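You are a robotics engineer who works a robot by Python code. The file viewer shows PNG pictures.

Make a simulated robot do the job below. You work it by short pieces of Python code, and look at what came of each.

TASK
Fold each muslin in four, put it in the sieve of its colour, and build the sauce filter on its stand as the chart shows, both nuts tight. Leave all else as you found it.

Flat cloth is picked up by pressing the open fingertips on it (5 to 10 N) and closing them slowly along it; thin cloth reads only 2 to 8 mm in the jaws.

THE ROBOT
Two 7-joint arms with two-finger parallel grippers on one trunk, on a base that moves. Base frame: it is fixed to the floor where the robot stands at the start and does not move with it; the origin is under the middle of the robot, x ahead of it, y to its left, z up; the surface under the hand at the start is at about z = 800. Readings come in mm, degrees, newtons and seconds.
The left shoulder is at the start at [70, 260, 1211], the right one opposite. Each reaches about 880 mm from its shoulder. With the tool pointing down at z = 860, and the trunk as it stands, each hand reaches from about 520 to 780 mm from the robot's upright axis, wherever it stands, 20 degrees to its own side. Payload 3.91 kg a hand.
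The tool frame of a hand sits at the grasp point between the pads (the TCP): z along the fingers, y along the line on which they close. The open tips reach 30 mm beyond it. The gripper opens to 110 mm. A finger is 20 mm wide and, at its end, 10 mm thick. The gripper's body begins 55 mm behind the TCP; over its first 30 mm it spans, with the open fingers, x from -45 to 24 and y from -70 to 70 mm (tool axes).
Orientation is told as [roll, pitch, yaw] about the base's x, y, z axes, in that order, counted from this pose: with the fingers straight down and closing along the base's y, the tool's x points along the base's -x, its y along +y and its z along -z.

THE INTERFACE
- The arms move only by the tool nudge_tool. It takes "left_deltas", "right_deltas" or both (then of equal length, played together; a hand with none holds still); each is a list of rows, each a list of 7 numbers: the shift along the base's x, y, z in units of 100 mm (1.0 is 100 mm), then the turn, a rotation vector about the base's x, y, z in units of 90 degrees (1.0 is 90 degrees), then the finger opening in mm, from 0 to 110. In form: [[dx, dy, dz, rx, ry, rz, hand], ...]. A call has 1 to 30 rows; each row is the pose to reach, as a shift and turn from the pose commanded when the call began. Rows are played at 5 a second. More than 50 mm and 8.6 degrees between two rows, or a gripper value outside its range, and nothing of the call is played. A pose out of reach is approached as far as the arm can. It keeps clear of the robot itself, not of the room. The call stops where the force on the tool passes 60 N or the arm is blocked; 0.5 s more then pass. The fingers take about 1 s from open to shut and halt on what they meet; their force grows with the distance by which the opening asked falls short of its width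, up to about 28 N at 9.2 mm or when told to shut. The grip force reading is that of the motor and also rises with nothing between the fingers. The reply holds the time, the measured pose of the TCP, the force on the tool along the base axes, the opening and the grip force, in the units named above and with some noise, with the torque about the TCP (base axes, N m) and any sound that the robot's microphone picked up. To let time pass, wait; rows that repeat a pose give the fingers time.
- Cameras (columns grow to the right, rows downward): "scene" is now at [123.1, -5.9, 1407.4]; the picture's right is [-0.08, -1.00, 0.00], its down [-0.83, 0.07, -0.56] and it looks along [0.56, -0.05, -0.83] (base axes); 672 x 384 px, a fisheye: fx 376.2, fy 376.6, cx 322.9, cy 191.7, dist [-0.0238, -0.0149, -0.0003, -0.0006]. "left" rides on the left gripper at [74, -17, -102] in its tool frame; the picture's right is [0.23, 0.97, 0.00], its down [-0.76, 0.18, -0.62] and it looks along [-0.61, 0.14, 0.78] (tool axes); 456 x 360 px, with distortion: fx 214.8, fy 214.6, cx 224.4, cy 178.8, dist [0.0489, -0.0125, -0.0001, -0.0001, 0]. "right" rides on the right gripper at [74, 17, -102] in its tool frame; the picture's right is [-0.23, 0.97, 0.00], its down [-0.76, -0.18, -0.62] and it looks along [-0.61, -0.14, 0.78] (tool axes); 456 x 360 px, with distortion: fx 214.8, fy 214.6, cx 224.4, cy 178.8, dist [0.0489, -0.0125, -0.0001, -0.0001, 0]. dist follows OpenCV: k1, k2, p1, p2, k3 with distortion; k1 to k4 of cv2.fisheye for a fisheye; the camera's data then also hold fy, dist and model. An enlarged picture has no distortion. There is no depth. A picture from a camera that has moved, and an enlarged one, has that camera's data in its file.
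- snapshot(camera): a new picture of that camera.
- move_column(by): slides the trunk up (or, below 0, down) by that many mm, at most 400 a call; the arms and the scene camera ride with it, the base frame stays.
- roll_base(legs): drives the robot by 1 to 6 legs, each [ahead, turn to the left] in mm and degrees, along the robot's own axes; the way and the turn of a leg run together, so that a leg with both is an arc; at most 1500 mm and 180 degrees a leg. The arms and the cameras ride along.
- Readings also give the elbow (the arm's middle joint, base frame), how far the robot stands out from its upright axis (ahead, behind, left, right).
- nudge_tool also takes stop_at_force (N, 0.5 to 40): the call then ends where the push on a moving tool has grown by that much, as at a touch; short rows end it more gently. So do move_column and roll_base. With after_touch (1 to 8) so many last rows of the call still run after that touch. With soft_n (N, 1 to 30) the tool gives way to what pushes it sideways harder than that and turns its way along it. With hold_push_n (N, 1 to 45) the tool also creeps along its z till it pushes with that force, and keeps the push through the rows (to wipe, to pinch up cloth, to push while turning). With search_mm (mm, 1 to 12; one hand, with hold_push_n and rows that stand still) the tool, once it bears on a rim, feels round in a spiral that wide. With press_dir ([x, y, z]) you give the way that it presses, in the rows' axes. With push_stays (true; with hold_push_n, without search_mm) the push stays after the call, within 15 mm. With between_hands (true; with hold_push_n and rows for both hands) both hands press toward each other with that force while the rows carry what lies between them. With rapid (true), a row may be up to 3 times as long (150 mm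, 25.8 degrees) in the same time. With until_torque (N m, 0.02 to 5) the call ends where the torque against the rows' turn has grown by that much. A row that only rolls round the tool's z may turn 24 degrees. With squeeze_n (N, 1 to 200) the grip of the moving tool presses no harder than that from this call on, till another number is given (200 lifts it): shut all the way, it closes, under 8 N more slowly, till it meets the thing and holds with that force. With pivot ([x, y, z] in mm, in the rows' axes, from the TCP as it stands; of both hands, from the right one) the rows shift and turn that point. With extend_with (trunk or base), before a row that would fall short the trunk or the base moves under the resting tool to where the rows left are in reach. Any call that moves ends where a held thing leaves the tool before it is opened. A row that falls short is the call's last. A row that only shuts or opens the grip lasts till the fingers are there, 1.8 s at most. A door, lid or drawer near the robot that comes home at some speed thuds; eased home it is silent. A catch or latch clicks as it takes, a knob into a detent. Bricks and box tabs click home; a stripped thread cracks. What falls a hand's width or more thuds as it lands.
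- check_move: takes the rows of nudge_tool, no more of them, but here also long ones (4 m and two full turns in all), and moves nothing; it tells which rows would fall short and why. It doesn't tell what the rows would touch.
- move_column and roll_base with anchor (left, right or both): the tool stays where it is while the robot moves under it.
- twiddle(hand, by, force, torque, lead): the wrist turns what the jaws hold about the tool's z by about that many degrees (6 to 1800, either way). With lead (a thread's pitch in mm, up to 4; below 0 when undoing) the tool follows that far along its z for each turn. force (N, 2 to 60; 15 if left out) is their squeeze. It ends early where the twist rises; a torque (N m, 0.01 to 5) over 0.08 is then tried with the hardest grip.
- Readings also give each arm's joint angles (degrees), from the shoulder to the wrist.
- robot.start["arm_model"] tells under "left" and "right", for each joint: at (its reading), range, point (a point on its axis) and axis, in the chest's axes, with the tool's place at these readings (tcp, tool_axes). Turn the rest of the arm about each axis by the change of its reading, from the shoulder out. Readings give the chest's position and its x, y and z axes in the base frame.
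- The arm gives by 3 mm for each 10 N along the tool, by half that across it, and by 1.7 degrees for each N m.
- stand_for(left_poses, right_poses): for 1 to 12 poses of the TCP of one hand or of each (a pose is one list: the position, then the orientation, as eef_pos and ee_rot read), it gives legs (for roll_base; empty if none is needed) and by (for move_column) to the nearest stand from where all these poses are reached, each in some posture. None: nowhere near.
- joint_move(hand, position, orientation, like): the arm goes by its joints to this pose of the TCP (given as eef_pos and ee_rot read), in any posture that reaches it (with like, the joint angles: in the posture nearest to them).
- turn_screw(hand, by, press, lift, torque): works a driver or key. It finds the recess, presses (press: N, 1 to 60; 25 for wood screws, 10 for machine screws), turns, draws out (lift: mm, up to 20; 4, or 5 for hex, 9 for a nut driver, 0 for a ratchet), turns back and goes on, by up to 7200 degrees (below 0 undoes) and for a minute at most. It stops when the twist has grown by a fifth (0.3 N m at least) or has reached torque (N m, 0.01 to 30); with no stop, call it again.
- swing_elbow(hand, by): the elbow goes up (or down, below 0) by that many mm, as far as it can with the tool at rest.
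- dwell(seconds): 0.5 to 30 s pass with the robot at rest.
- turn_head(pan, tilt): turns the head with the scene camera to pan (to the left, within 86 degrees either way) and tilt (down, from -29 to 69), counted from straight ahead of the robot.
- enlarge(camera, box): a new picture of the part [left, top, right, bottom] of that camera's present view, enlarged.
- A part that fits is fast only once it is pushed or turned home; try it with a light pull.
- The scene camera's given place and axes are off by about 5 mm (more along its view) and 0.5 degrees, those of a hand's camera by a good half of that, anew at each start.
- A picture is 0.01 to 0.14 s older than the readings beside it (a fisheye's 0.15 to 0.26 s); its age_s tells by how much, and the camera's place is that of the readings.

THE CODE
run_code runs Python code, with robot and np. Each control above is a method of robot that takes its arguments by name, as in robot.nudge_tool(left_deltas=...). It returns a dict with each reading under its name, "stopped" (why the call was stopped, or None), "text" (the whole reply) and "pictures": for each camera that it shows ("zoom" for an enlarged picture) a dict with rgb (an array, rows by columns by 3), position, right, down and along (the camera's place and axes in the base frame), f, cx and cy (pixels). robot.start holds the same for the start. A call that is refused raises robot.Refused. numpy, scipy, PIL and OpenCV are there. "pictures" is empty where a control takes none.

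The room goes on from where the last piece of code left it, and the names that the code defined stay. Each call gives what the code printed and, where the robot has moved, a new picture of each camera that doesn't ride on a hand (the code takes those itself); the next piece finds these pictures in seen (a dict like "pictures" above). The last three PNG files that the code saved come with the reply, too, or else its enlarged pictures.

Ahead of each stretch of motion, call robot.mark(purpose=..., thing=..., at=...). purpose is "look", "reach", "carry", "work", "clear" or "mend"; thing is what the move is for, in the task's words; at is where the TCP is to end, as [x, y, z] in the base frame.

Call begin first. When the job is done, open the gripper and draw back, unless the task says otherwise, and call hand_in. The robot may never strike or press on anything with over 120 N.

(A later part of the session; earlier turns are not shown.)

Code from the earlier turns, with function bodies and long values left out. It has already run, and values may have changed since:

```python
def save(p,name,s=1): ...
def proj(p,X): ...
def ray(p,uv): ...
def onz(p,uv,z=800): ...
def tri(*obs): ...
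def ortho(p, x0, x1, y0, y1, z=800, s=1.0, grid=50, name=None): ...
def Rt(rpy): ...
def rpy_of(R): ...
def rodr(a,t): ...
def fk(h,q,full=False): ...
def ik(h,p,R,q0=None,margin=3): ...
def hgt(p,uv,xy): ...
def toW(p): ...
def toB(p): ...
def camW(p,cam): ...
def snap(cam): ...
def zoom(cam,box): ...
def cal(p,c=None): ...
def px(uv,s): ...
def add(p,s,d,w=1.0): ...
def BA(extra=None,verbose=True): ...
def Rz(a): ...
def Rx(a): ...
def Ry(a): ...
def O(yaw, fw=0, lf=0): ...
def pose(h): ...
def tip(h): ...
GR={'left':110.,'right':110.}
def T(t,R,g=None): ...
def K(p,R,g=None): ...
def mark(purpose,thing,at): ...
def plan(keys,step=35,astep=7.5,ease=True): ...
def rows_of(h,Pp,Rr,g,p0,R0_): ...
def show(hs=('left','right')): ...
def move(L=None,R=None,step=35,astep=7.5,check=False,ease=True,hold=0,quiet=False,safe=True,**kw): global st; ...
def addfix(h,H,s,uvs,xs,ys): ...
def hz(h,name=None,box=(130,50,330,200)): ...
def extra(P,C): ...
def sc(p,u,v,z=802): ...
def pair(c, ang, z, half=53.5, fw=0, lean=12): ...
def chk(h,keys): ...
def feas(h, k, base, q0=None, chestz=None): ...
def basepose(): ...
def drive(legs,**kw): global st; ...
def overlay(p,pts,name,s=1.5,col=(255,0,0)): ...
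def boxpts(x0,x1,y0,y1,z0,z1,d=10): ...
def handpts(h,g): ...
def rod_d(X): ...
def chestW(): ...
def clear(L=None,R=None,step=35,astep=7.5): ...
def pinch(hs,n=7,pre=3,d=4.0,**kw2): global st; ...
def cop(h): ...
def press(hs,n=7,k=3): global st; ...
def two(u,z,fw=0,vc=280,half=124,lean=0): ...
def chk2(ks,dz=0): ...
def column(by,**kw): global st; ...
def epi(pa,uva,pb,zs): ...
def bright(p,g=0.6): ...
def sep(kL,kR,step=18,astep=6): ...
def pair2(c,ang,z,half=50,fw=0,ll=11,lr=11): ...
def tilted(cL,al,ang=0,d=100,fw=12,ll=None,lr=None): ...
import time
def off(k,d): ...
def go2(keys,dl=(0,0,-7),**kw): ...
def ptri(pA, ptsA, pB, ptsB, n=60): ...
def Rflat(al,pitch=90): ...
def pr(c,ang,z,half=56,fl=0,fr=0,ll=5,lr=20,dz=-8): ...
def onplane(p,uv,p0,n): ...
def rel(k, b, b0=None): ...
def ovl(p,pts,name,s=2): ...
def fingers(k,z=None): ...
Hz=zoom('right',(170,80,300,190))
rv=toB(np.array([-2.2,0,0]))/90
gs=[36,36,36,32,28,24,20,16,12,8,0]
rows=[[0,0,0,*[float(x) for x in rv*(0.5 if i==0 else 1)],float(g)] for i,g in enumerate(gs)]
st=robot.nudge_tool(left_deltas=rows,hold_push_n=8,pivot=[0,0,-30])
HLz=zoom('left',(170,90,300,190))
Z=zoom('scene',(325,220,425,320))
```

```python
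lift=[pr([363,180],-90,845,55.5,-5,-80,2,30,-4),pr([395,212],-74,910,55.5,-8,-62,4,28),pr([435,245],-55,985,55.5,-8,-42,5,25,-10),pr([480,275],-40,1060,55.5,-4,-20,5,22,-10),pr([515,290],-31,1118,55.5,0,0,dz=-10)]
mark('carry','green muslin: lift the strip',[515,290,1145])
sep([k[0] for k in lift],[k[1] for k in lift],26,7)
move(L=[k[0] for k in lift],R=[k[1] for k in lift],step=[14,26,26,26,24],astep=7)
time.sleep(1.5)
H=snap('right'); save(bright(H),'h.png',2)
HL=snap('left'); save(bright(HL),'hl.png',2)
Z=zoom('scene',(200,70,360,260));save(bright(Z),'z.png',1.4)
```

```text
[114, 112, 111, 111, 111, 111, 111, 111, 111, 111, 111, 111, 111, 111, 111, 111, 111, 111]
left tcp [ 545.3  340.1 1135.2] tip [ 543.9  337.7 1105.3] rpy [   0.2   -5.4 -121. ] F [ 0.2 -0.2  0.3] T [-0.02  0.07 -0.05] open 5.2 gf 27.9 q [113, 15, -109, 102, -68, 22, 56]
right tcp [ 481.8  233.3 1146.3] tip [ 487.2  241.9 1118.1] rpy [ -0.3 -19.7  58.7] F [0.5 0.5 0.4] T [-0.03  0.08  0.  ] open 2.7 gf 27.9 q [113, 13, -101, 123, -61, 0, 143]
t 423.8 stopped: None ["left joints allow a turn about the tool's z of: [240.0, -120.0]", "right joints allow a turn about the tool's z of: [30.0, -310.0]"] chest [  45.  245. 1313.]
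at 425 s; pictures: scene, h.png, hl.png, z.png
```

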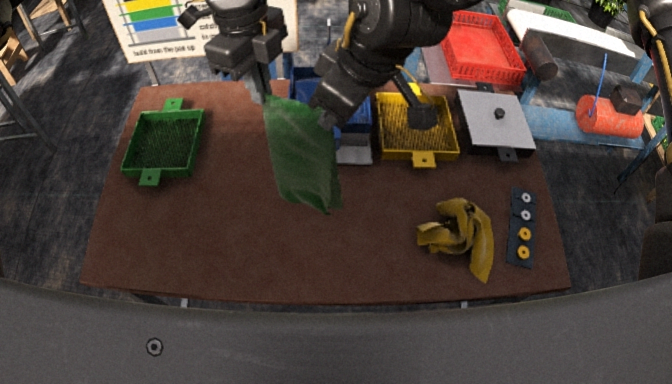

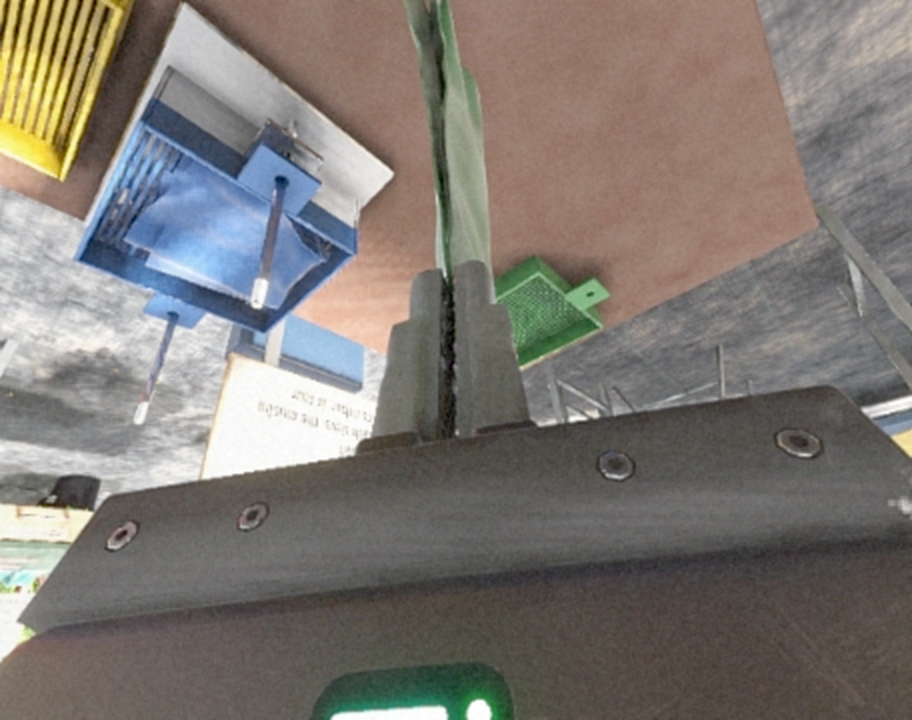

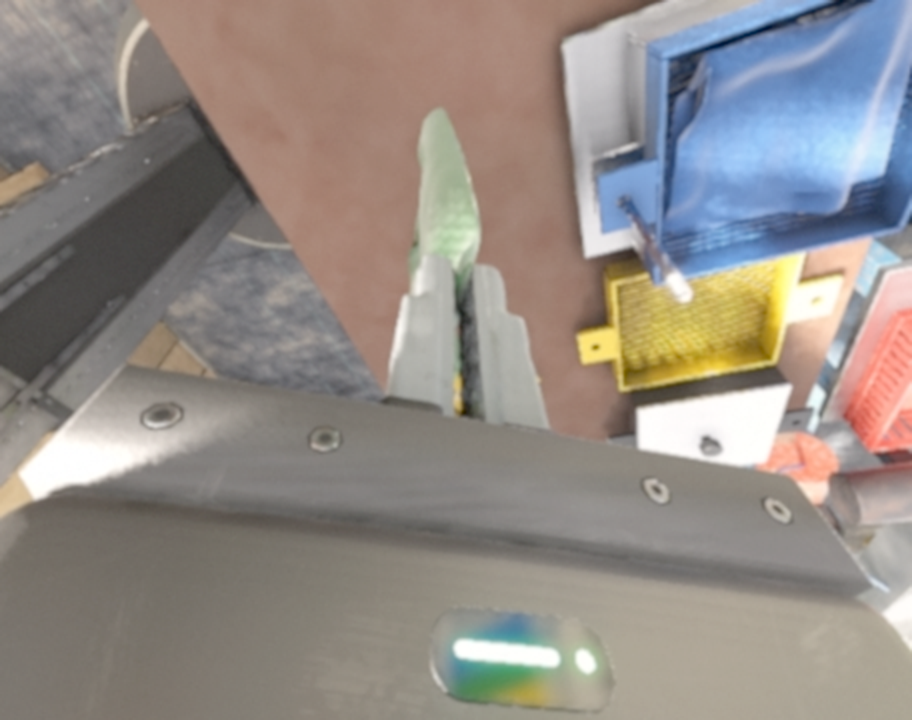

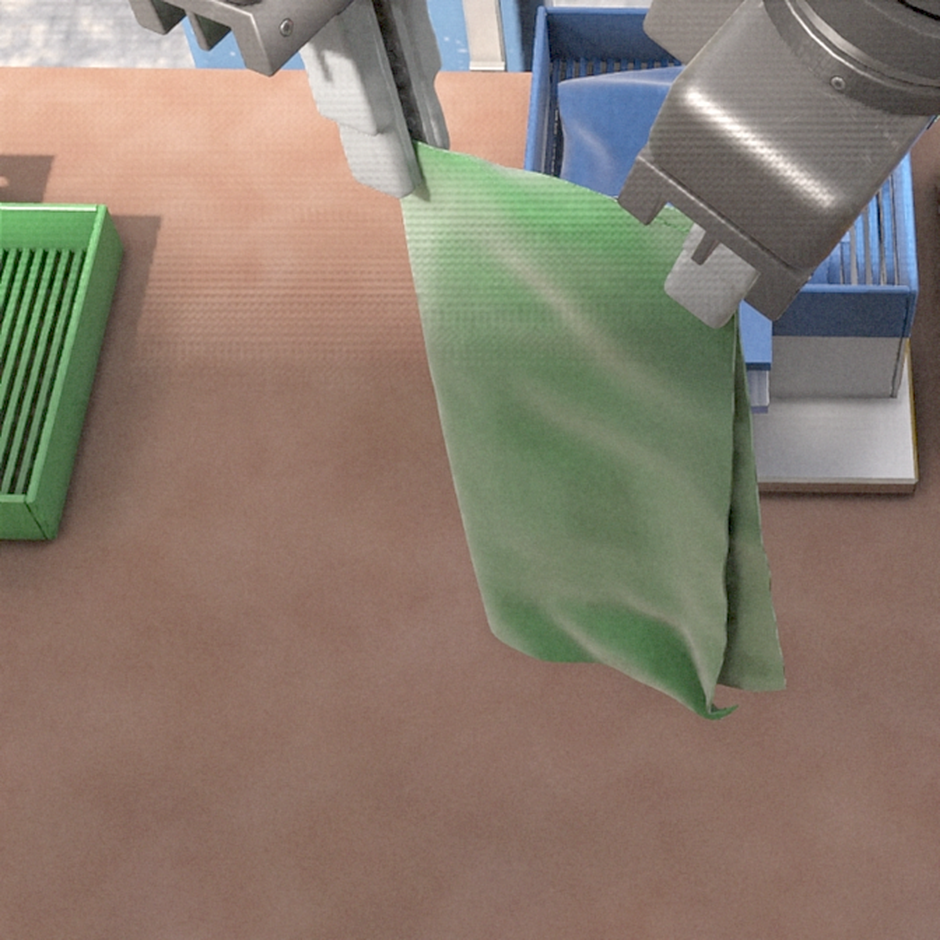

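```python
print(tri((cal(Z),px((494,634),1.4)),(cal(HL),px((441,110),2))))
def layG(dv=0):
    v=654+dv
    return [pr([575,v],-1,1115,dz=-10),pr([626,v],-1,1072,dz=-10),pr([660,v],-1,1032,dz=-10),pr([730,v],-1,958,fl=12,fr=12,dz=-10),pr([752,v],-1,928,fl=16,fr=16,dz=-10),pr([692,v],-1,884,fl=10,fr=10,dz=-8),pr([647,v-4],-5,821,fl=8,fr=8,dz=0),pr([627,v-4],-5,821,fl=8,fr=8,dz=0)]
def arc(b,l,a):
    ch=l if a==0 else 2*(l/np.radians(a))*np.sin(np.radians(a)/2);d=np.radians(b[2]+a/2)
    return np.array([b[0]+ch*np.cos(d),b[1]+ch*np.sin(d),b[2]+a])
b0=basepose()
for l,a in ((150,31),(170,28),(180,32)):
    B2=arc(b0,l,a)
    for dz in (0,-35,-70):
        print(l,a,B2.round(),dz,chk2([(rel(x,B2),rel(y,B2)) for x,y in layG()],dz)[:230])
```

```text
(array([525. , 331. , 843.4]), [1.7, 1.7])
150 31 [187. 287.  32.] 0 every row is in reach
150 31 [187. 287.  32.] -35 every row is in reach
150 31 [187. 287.  32.] -70 every row is in reach
170 28 [208. 288.  29.] 0 every row is in reach
170 28 [208. 288.  29.] -35 every row is in reach
170 28 [208. 288.  29.] -70 every row is in reach
180 32 [215. 297.  33.] 0 every row is in reach
180 32 [215. 297.  33.] -35 every row is in reach
180 32 [215. 297.  33.] -70 every row is in reach
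at 425 s; pictures: scene
```

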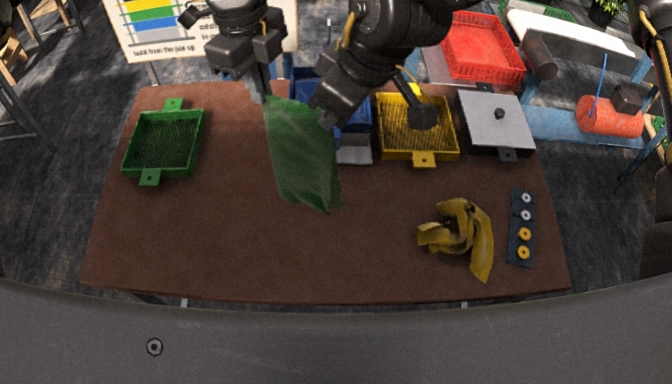

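```python
for l,a in ((150,31),(150,26),(170,26),(170,22)):
  B2=arc(b0,l,a)
  print(l,a,B2.round(),chk2([(rel(x,B2),rel(y,B2)) for x,y in layG()],0)[:100])
  for yaw in (179,):
    kk=[T([640,590,900],O(100)),T([686,553,880],O(yaw)),T([686,553,817],O(yaw)),T([686,553,900],O(yaw)),T([768,400,1025],O(yaw+1)),T([768,149,1020],O(yaw+1)),T([768,149,911],O(yaw+1))]
    print('   ',yaw,chk('right',[rel(k,B2) for k in kk])[:250])
```

```text
150 31 [187. 287.  32.] every row is in reach
    179 right hand would fall short: row 1, 2 (row 1: the arm would meet the other arm; short by 31.0 mm and 3.0 degrees; another posture of the arm reaches the last pose; with extend_with the robot looks for a place from which the rows are in reach)
150 26 [190. 281.  27.] every row is in reach
    179 right hand would fall short: row 1, 2, 3, 4 (row 1: the arm would meet the other arm; short by 121.0 mm and 11.0 degrees; another posture of the arm reaches the last pose; with extend_with the robot looks for a place from which the rows are in reach)
170 26 [209. 285.  27.] every row is in reach
    179 right hand would fall short: row 1, 2, 3, 4, 5 (row 1: the arm would meet the other arm; short by 114.0 mm and 11.0 degrees; another posture of the arm reaches the last pose; with extend_with the robot looks for a place from which the rows are in rea
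170 22 [210. 280.  23.] every row is in reach
    179 right hand would fall short: row 1, 2, 3, 4, 5 (row 1: the arm would meet the other arm; short by 145.0 mm and 15.0 degrees; another posture of the arm reaches the last pose; with extend_with the robot looks for a place from which the rows are in rea
at 425 s; pictures: scene
```

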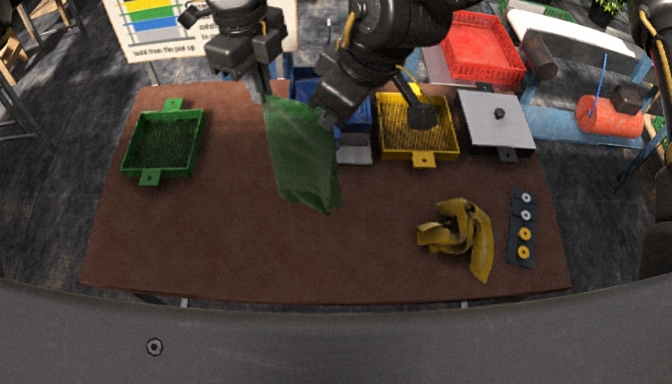

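```python
mark('carry','green muslin to the green sieve',[568,572,1145])
drive([[150,31]]);show()
time.sleep(2)
H=snap('right'); save(bright(H),'h.png',2)
HL=snap('left'); save(bright(HL),'hl.png',2)
Z=zoom('scene',(200,70,360,260));save(bright(Z),'z.png',1.4)
```

```text
base [190.3 285.9  31.4] None
left tcp [ 568.2  621.  1135.3] tip [ 568.3  618.4 1105.4] rpy [  0.3  -5.  -90.4] F [ 0.1 -0.1  0. ] T [-0.06  0.04 -0.06] open 4.8 gf 27.8 q [113, 14, -109, 102, -68, 22, 56]
right tcp [ 567.5  497.4 1146.4] tip [ 567.5  507.5 1118.2] rpy [  0.1 -19.7  89.7] F [-0.2  0.6  0.5] T [-0.06 -0.01 -0.04] open 2.7 gf 28.3 q [113, 14, -101, 123, -61, 0, 143]
t 428.1 stopped: None [] chest [ 186.  285. 1313.]
at 428 s; pictures: scene, h.png, hl.png, z.png
```

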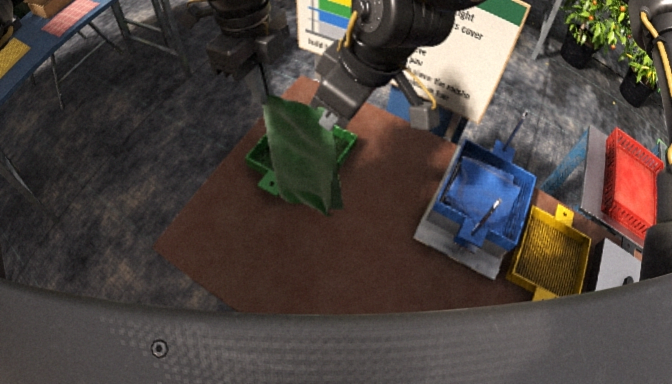

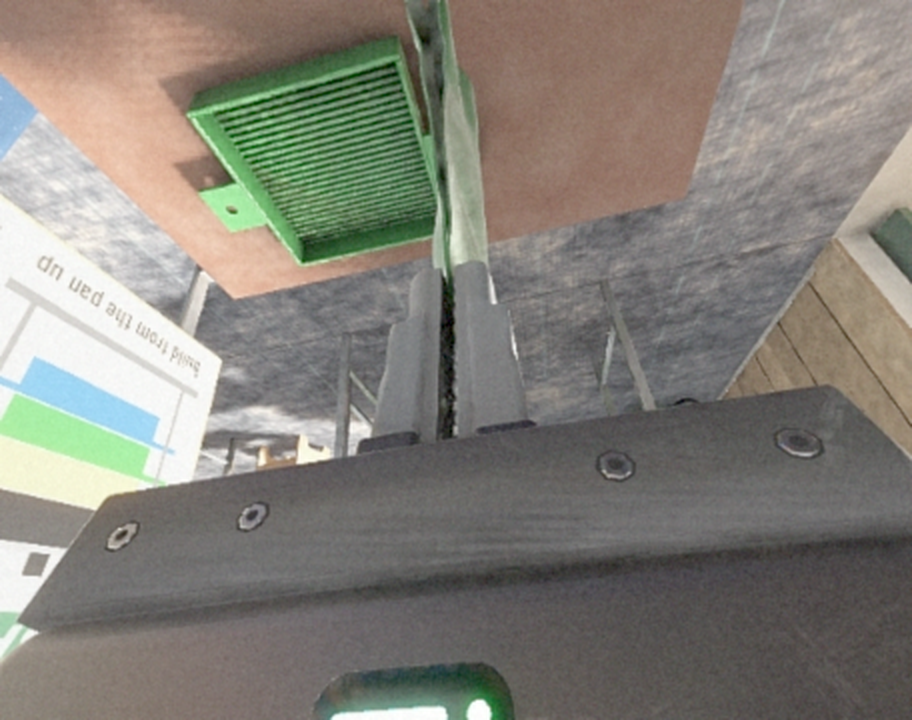

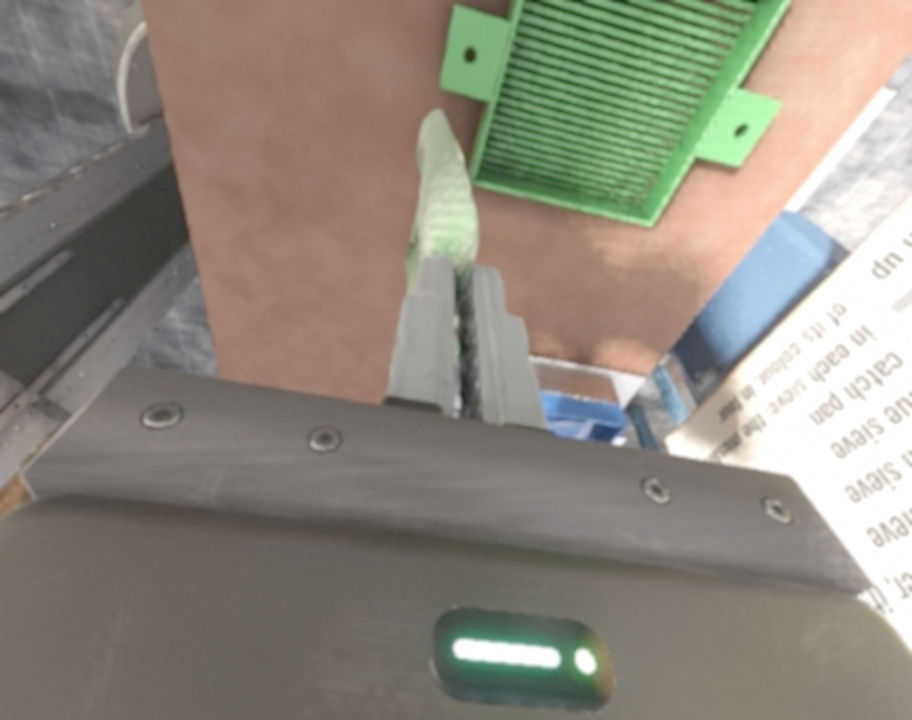

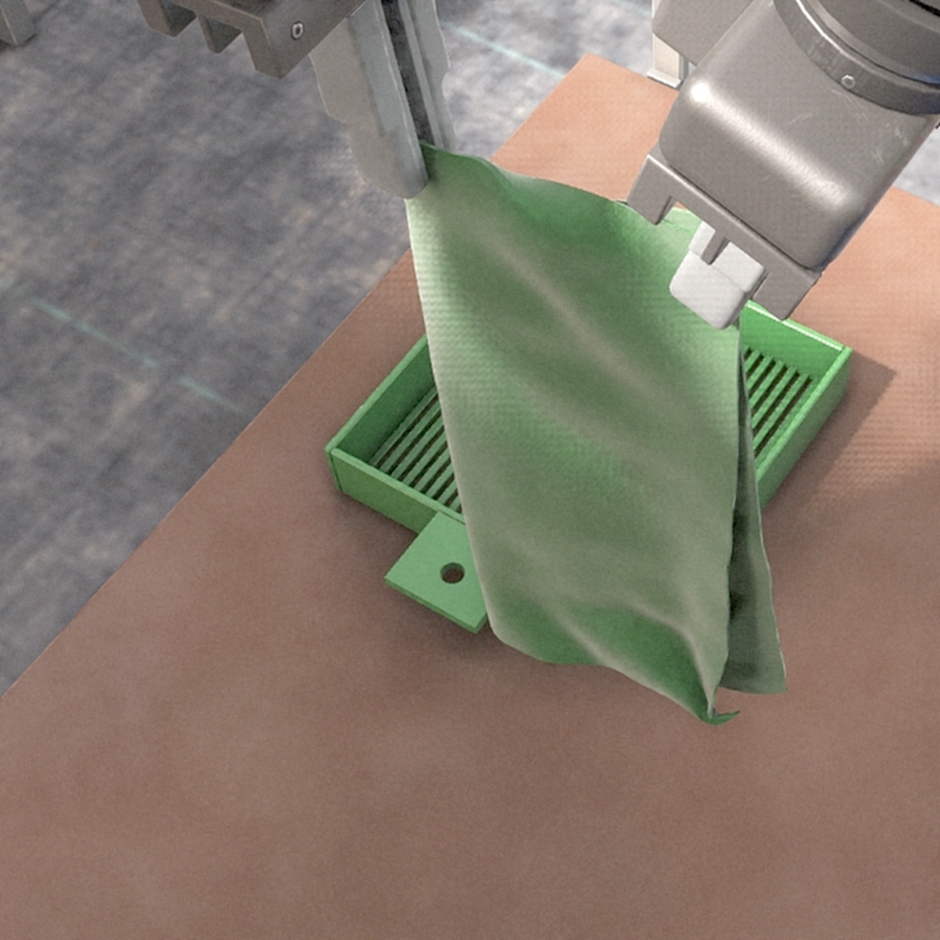

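```python
cH,cL,cZ=cal(H),cal(HL),cal(Z)
print('gF',tri((cZ,px((452,573),1.4)),(cL,px((470,54),2))),'gR',tri((cH,px((232,210),2)),(cL,px((740,130),2))))
print('FR',tri((cH,px((404,58),2)),(cL,px((472,181),2))),'RR',tri((cH,px((188,111),2)),(cL,px((651,226),2)),(cZ,px((850,348),1.4))),'FL',onz(cZ,px((325,450),1.4),835).round(1),'RL',onz(cH,px((303,265),2),835).round(1))
print('fold',tri((cZ,px((494,634),1.4)),(cL,px((441,110),2))))
for u in (560,570,580): print(u,[onplane(cZ,px(q,1.4),[u,0,0],np.array([1,0,0])).round(0) for q in [(712,722),(739,713),(786,691)]])
```

```text
gF (array([572.4, 643.2, 834.7]), [1.3, 1.3]) gR (array([801.4, 642. , 836.7]), [1.0, 1.0])
FR (array([595.1, 554.8, 837.6]), [1.5, 1.5]) RR (array([777.1, 550.5, 835.9]), [1.0, 0.5, 1.5]) FL [597.7 732.6 835. ] RL [775.  732.1 835. ]
fold (array([556.2, 605.3, 840.9]), [1.5, 1.5])
560 [array([560., 498., 859.]), array([560., 486., 880.]), array([560., 466., 918.])]
570 [array([570., 504., 835.]), array([570., 491., 857.]), array([570., 471., 897.])]
580 [array([580., 509., 812.]), array([580., 496., 835.]), array([580., 475., 876.])]
at 428 s; pictures: none, as the robot has not moved
```

```python
hf=55.5
ks=[pr([595,610],0,1122,hf,dz=-7),pr([622,648],0,1114,hf,dz=-5),pr([625,650],0,1080,hf,dz=-5)]
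mark('carry','green muslin into the green sieve',[625,650,1108])
move(L=[k[0] for k in ks],R=[k[1] for k in ks],step=[16,11,11])
time.sleep(1.2)
HLz=zoom('left',(160,10,330,150)); save(bright(HLz),'hl.png',2)
Z=zoom('scene',(215,80,365,230));save(bright(Z),'z.png',1.4)
```

```text
left tcp [ 625.   709.2 1104.1] tip [ 625.1  706.5 1074.2] rpy [  0.2  -5.1 -90. ] F [-0.3  0.1  0. ] T [-0.02 -0.01 -0.03] open 4.8 gf 28.2 q [109, 13, -117, 78, -68, 27, 35]
right tcp [ 625.1  584.9 1107.8] tip [ 625.1  595.3 1079.7] rpy [ -0.  -20.3  90.2] F [-0.5  0.5  0.7] T [-0.09 -0.05 -0.06] open 2.7 gf 27.6 q [106, 7, -106, 98, -57, 3, 124]
t 431.2 stopped: None ["left joints allow a turn about the tool's z of: [220.0, -140.0]", "right joints allow a turn about the tool's z of: [50.0, -310.0]"] chest [ 186.  286. 1312.]
at 432 s; pictures: scene, hl.png, z.png
```

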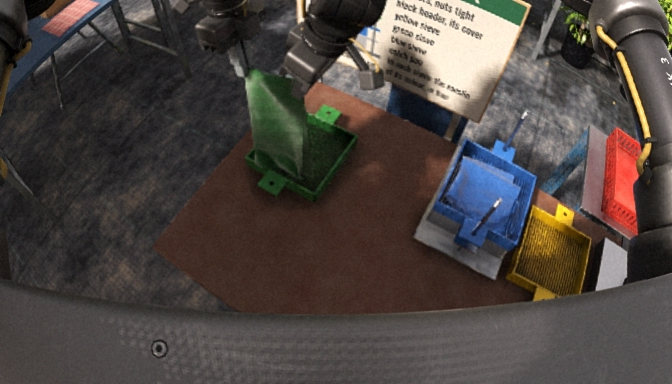

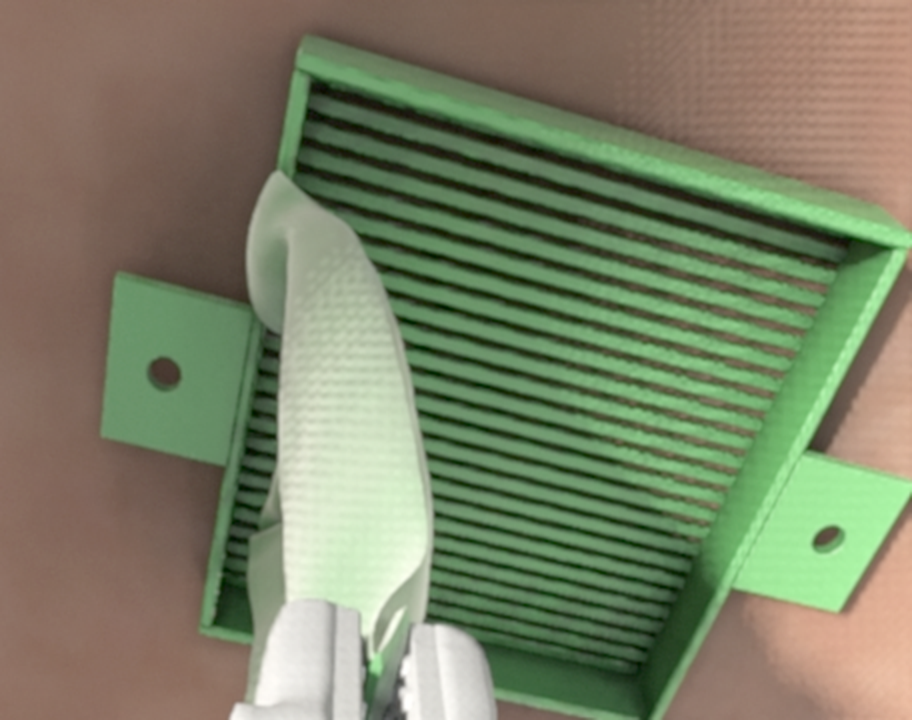

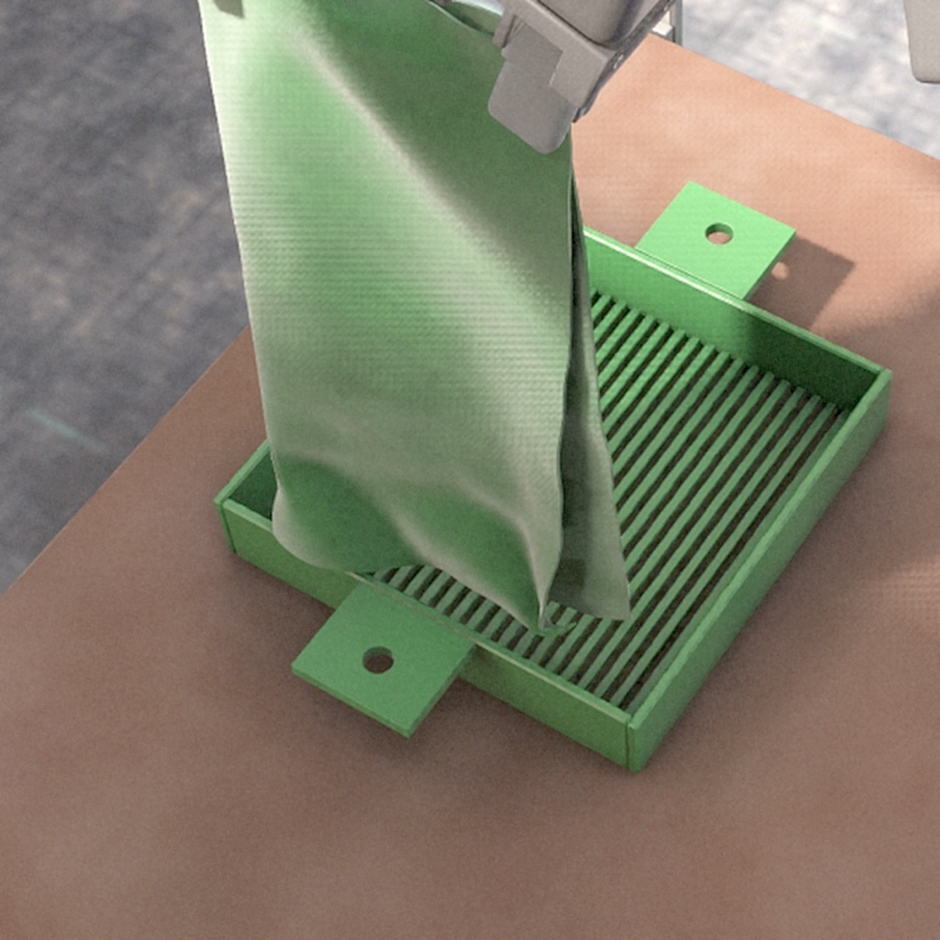

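```python
ks=[pr([634,649],0,1090,hf,dz=-3),pr([644,648],0,1086,hf,dz=-3)]
move(L=[k[0] for k in ks],R=[k[1] for k in ks],step=7,ease=False)
time.sleep(1.2)
HLz=zoom('left',(160,10,330,150)); save(bright(HLz),'hl.png',2)
Z=zoom('scene',(215,80,365,230));save(bright(Z),'z.png',1.4)
```

```text
left tcp [ 644.5  705.3 1113.3] tip [ 644.4  702.8 1083.4] rpy [ -0.2  -4.7 -90. ] F [ 0.1  0.4 -0.1] T [-0.05  0.02 -0.05] open 4.8 gf 28.3 q [110, 9, -118, 72, -69, 30, 33]
right tcp [ 644.4  582.2 1114.3] tip [ 644.5  592.4 1086.1] rpy [ -0.1 -19.8  89.7] F [ 0.  -0.1  0.7] T [-0.03  0.01 -0.04] open 2.7 gf 28.4 q [107, 8, -106, 96, -58, 5, 122]
t 433.2 stopped: None ["left joints allow a turn about the tool's z of: [220.0, -140.0]", "right joints allow a turn about the tool's z of: [60.0, -310.0]"] chest [ 187.  285. 1312.]
at 435 s; pictures: scene, hl.png, z.png
```

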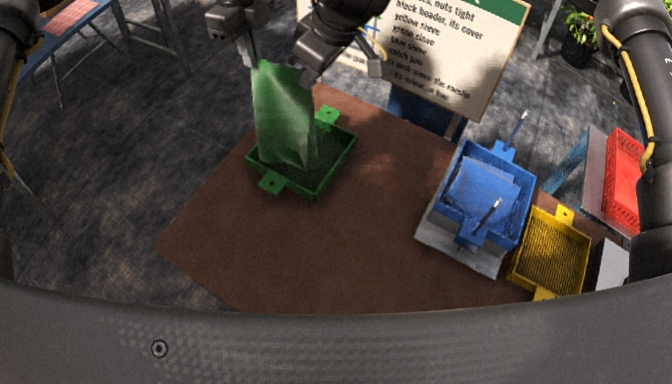

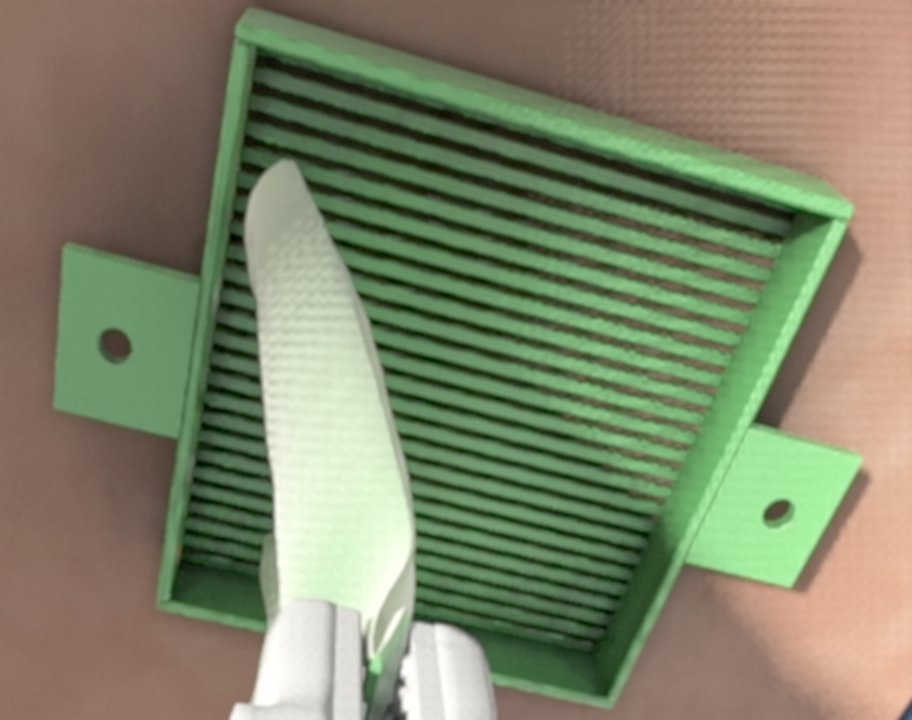

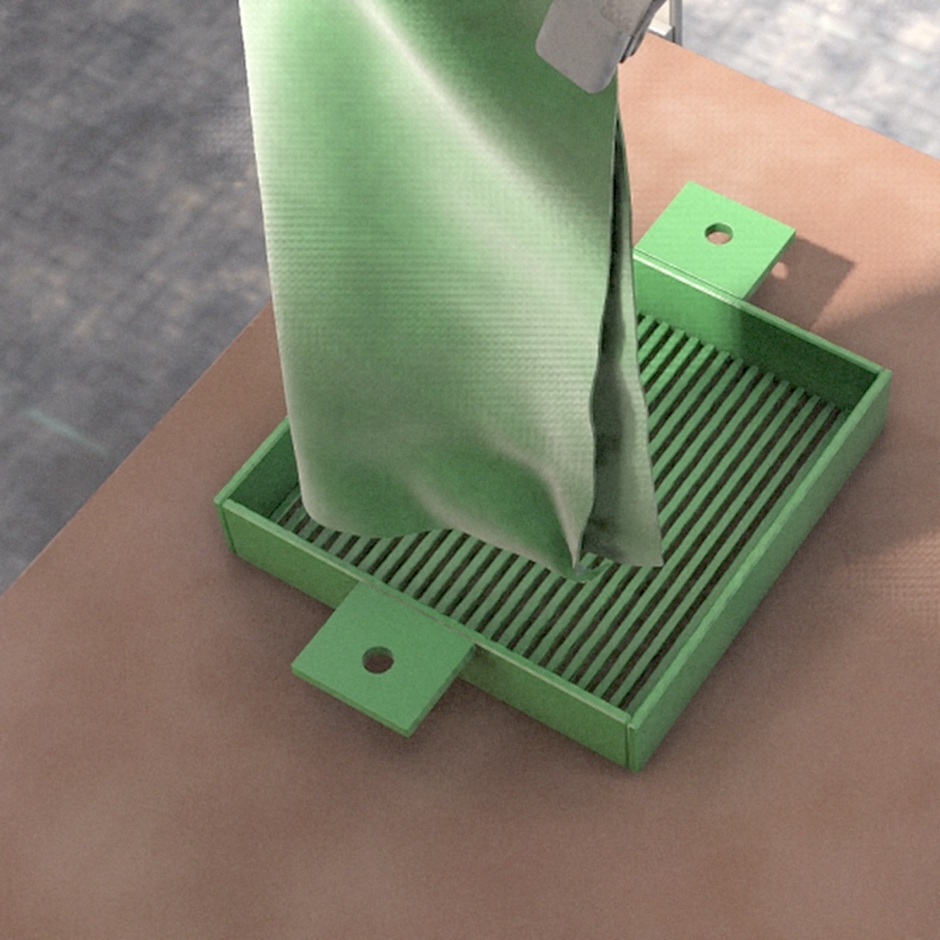

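```python
print(tri((cal(Z),px((310,512),1.4)),(cal(HLz),px((288,160),2))))
for z in (820,830,840): print(z,[onz(cal(Z),px(q,1.4),z).round(0) for q in [(580,580),(662,566),(450,529),(370,538)]])
```

```text
(array([616.2, 704.5, 826.3]), [0.4, 0.4])
820 [array([646., 605., 820.]), array([667., 583., 820.]), array([640., 659., 820.]), array([622., 682., 820.])]
830 [array([641., 601., 830.]), array([662., 579., 830.]), array([635., 654., 830.]), array([617., 677., 830.])]
840 [array([636., 597., 840.]), array([656., 576., 840.]), array([630., 649., 840.]), array([612., 672., 840.])]
at 435 s; pictures: none, as the robot has not moved
```

```python
ks=[pr([636,649],-12,1070,hf,dz=-1),pr([642,649],-12,1056,hf,dz=-1),pr([662,650],-9,1031,hf,dz=-1),pr([694,650],-5,995,hf,fl=4,fr=4,dz=-1),pr([730,650],-2,957,hf,fl=10,fr=10,dz=-1),pr([752,650],-1,927,hf,fl=15,fr=15,dz=-1)]
mark('work','green muslin: second fold in the sieve',[745,650,955])
move(L=[k[0] for k in ks],R=[k[1] for k in ks],step=[7,8,14,18,18,16],astep=4)
time.sleep(.5)
H=snap('right'); save(bright(H),'h.png',2)
HL=snap('left'); save(bright(HL),'hl.png',2)
Z=zoom('scene',(230,80,370,220));save(bright(Z),'z.png',1.4)
```

```text
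left tcp [745.3 708.9 954.8] tip [753.  706.  925.9] rpy [ 15.   -5.1 -92.4] F [ 0.2 -0.  -0.1] T [-0.    0.06 -0.01] open 4.8 gf 27.5 q [89, 0, -123, 46, -47, 21, 25]
right tcp [743.2 584.9 953.7] tip [750.6 595.  926.4] rpy [-15.8 -19.1  94.3] F [-0.6  0.2  0.9] T [-0.05  0.   -0.04] open 2.7 gf 27.8 q [92, 4, -121, 79, -45, -12, 105]
t 438.6 stopped: None ["left joints allow a turn about the tool's z of: [210.0, -320.0]", "right joints allow a turn about the tool's z of: [110.0, -290.0]"] chest [ 186.  286. 1313.]
at 439 s; pictures: scene, h.png, hl.png, z.png
```

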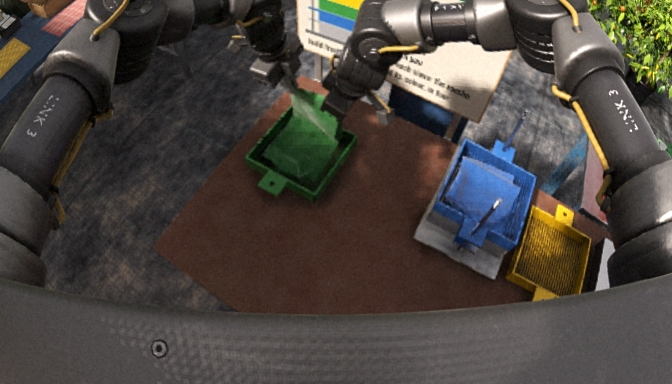

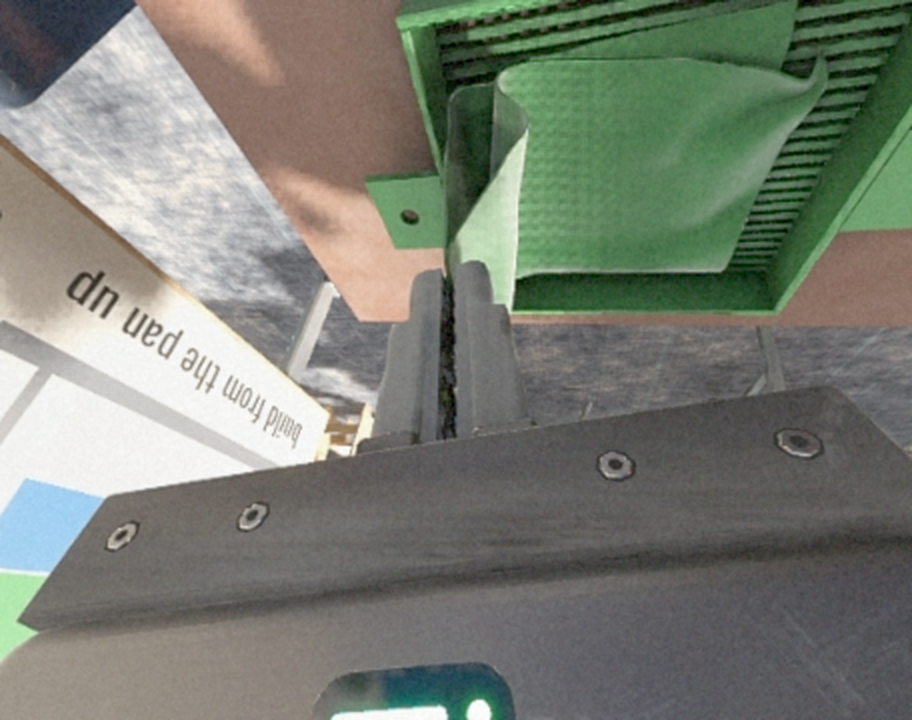

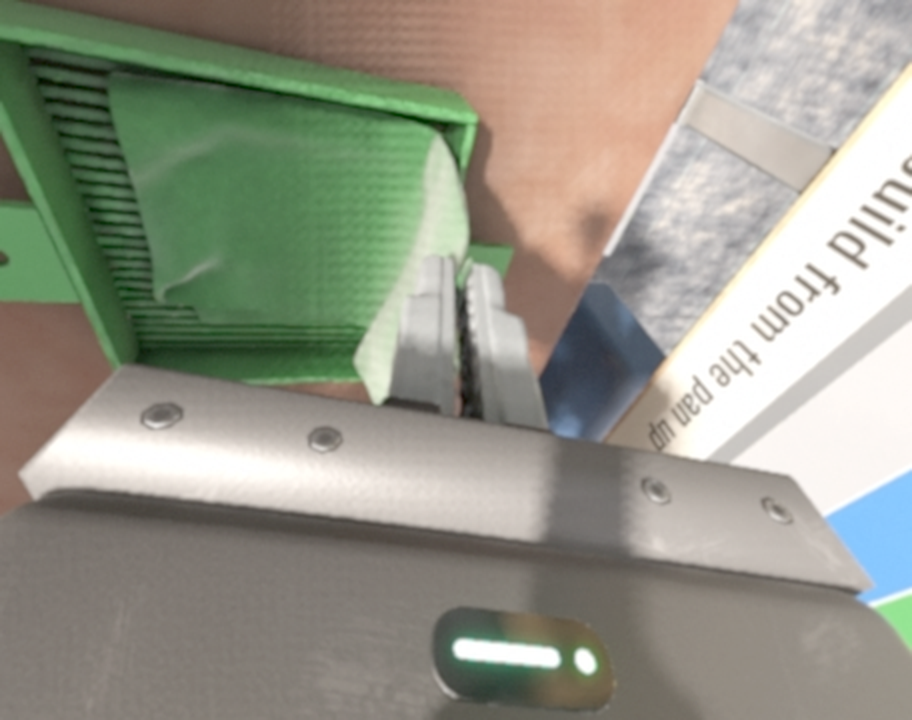

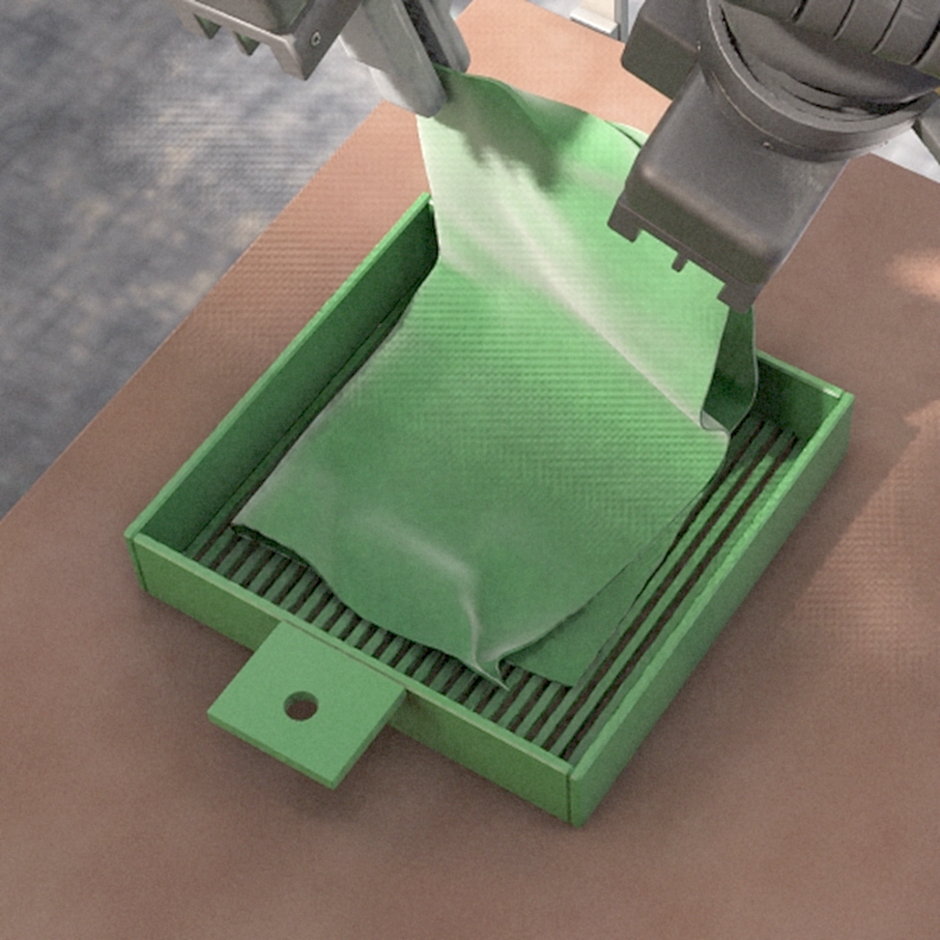

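```python
import time
show(['left','right']);print(basepose(),GR)
```

```text
left tcp [745.3 708.9 954.8] tip [753.  706.  925.9] rpy [ 15.   -5.1 -92.4] F [ 0.2 -0.  -0.1] T [-0.    0.06 -0.01] open 4.8 gf 27.5 q [89, 0, -123, 46, -47, 21, 25]
right tcp [743.2 584.9 953.7] tip [750.6 595.  926.4] rpy [-15.8 -19.1  94.3] F [-0.6  0.2  0.9] T [-0.05  0.   -0.04] open 2.7 gf 27.8 q [92, 4, -121, 79, -45, -12, 105]
t 438.6 stopped: None ["left joints allow a turn about the tool's z of: [210.0, -320.0]", "right joints allow a turn about the tool's z of: [110.0, -290.0]"] chest [ 186.  286. 1313.]
[190.26887   285.8744604  31.4      ] {'left': 0.0, 'right': 0.0}
at 439 s; pictures: none, as the robot has not moved
```

```python
S=snap('scene');H=snap('right');HL=snap('left')
c=proj(cal(S),[[686,642,830]])[0];print(c)
Z=zoom('scene',[c[0]-75,c[1]-75,c[0]+75,c[1]+75])
save(Z,'a.png',1.4);save(H,'b.png',2);save(HL,'c.png',2);print(Z['rgb'].shape)
```

```text
[301.30284725 148.43994033]
(672, 672, 3)
at 439 s; pictures: a.png, b.png, c.png
```

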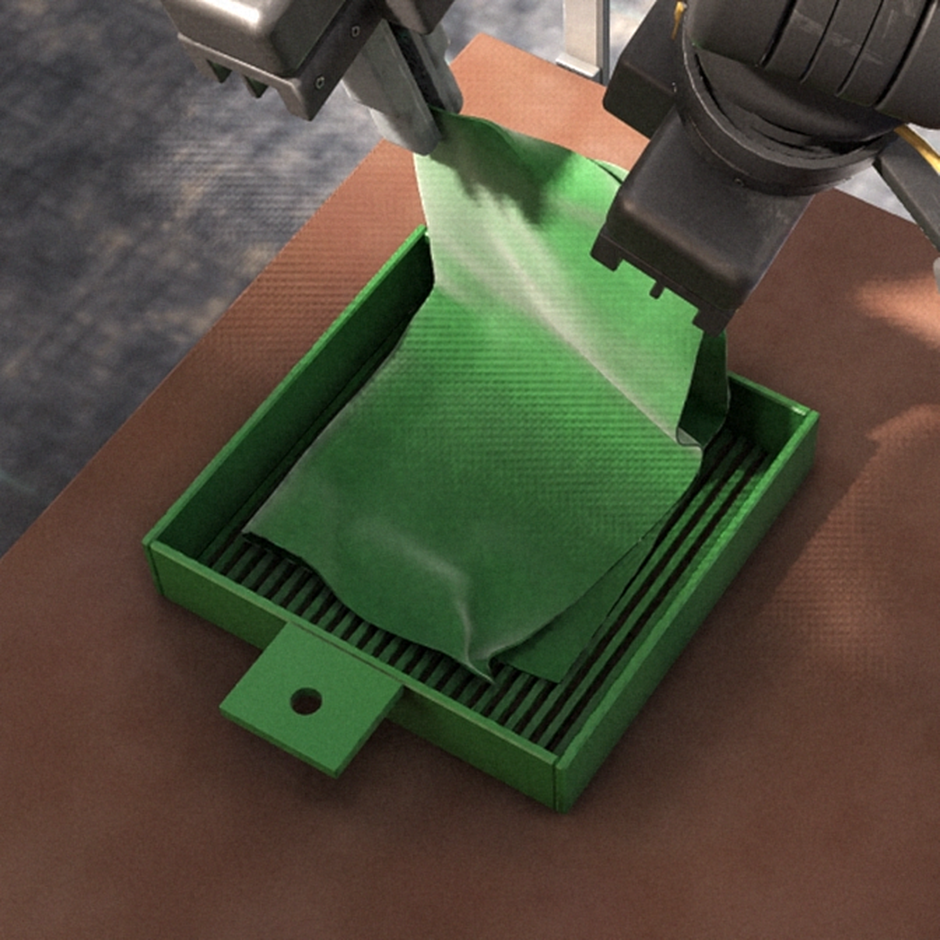

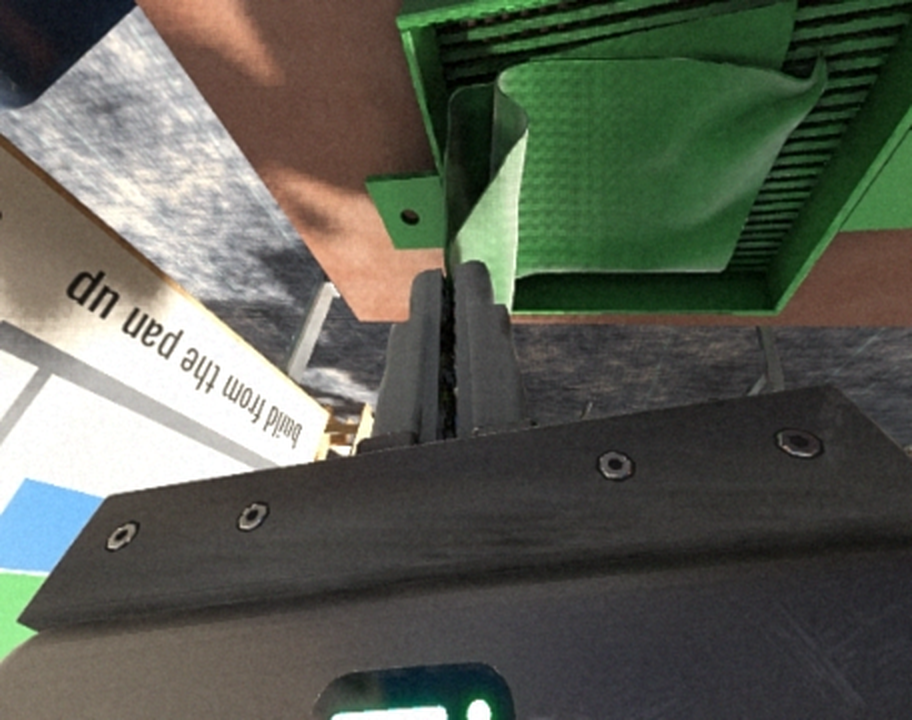

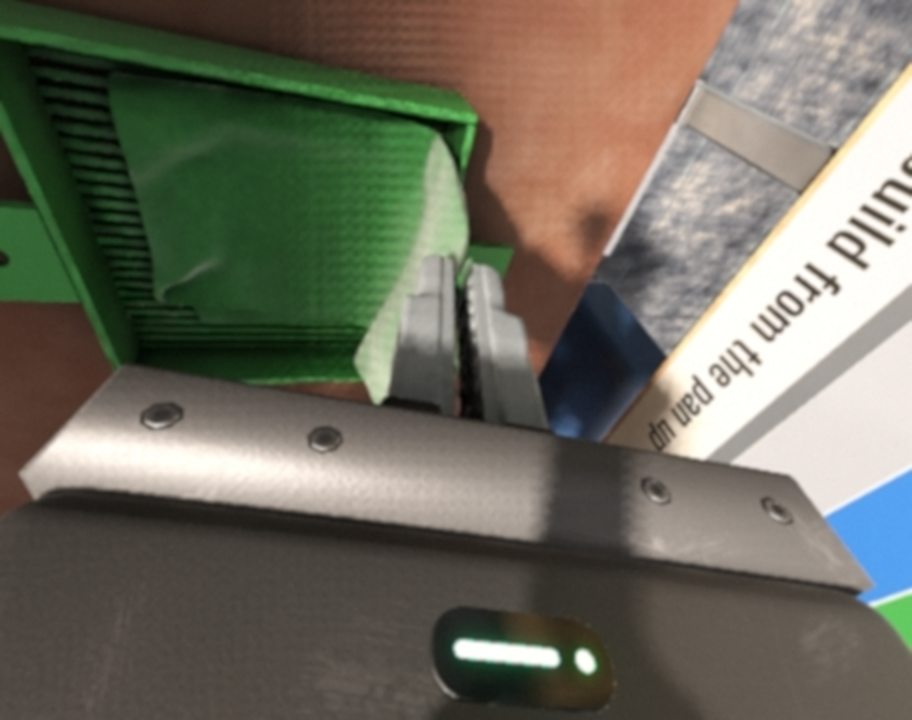

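```python
cZ,cH,cL=cal(Z),cal(H),cal(HL)
print('fold',tri((cZ,px((244,535),1.4)),(cL,px((108,73),2)),(cH,px((724,269),2))))
print('upper R',tri((cZ,px((493,682),1.4)),(cH,px((828,57),2)),(cL,px((156,299),2))))
print('lower R',tri((cZ,px((559,682),1.4)),(cH,px((795,3),2)),(cL,px((199,322),2))))
for uv in [(244,535),(320,577),(350,610),(420,648),(493,682),(559,682),(620,600),(700,460),(434,290),(400,345),(330,420)]:
    print(uv,onz(cZ,px(uv,1.4),807).round())
print('corners',[onz(cZ,px(uv,1.4),835).round() for uv in [(143,542),(562,765),(818,412),(422,226)]])
```

```text
fold (array([630.1, 717.2, 812.2]), [3.0, 2.2, 1.9])
upper R (array([623.7, 601.1, 811.2]), [3.4, 1.5, 4.3])
lower R (array([640.2, 581.6, 807.4]), [2.0, 2.0, 2.6])
(244, 535) [635. 718. 807.]
(320, 577) [634. 682. 807.]
(350, 610) [627. 664. 807.]
(420, 648) [627. 632. 807.]
(493, 682) [629. 601. 807.]
(559, 682) [641. 580. 807.]
(620, 600) [684. 580. 807.]
(700, 460) [756. 587. 807.]
(434, 290) [775. 724. 807.]
(400, 345) [743. 719. 807.]
(330, 420) [697. 721. 807.]
corners [array([599., 732., 835.]), array([599., 552., 835.]), array([780., 550., 835.]), array([781., 731., 835.])]
at 439 s; pictures: none, as the robot has not moved
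```

```python
ks=[pr([730,649],-1,913,55.5,fl=12,fr=12,dz=-1),pr([693,649],-1,885,55.5,fl=10,fr=10,dz=-1),pr([668,649],-2,851,55.5,fl=8,fr=8,dz=-1),pr([658,649],-2,822,55.5,fl=8,fr=8,dz=-1)]
mark('work','green muslin',ks[-1][1][0])
move(L=[k[0] for k in ks],R=[k[1] for k in ks],step=16,astep=5)
time.sleep(0.5)
S=snap('scene');H=snap('right');HL=snap('left')
Z=zoom('scene',[c[0]-75,c[1]-75,c[0]+75,c[1]+75])
save(Z,'a.png',1.4);save(H,'b.png',2);save(HL,'c.png',2)
```

```text
left tcp [654.5 706.3 850.8] tip [658.8 703.7 821.2] rpy [  8.4  -4.8 -92.7] F [0.1 0.3 0.1] T [-0.06  0.03 -0.04] open 4.8 gf 28.1 q [82, 7, -125, 60, -45, 10, 26]
right tcp [651.5 582.5 851.7] tip [655.7 592.6 823.8] rpy [ -8.5 -19.8  91. ] F [-0.2  0.3  3.8] T [-0.08 -0.03 -0.03] open 2.7 gf 28.2 q [80, 0, -122, 79, -40, -18, 109]
t 441.6 stopped: None ["left joints allow a turn about the tool's z of: [210.0, -330.0]", "right joints allow a turn about the tool's z of: [170.0, -290.0]"] chest [ 186.  285. 1313.]
at 442 s; pictures: scene, a.png, b.png, c.png
```

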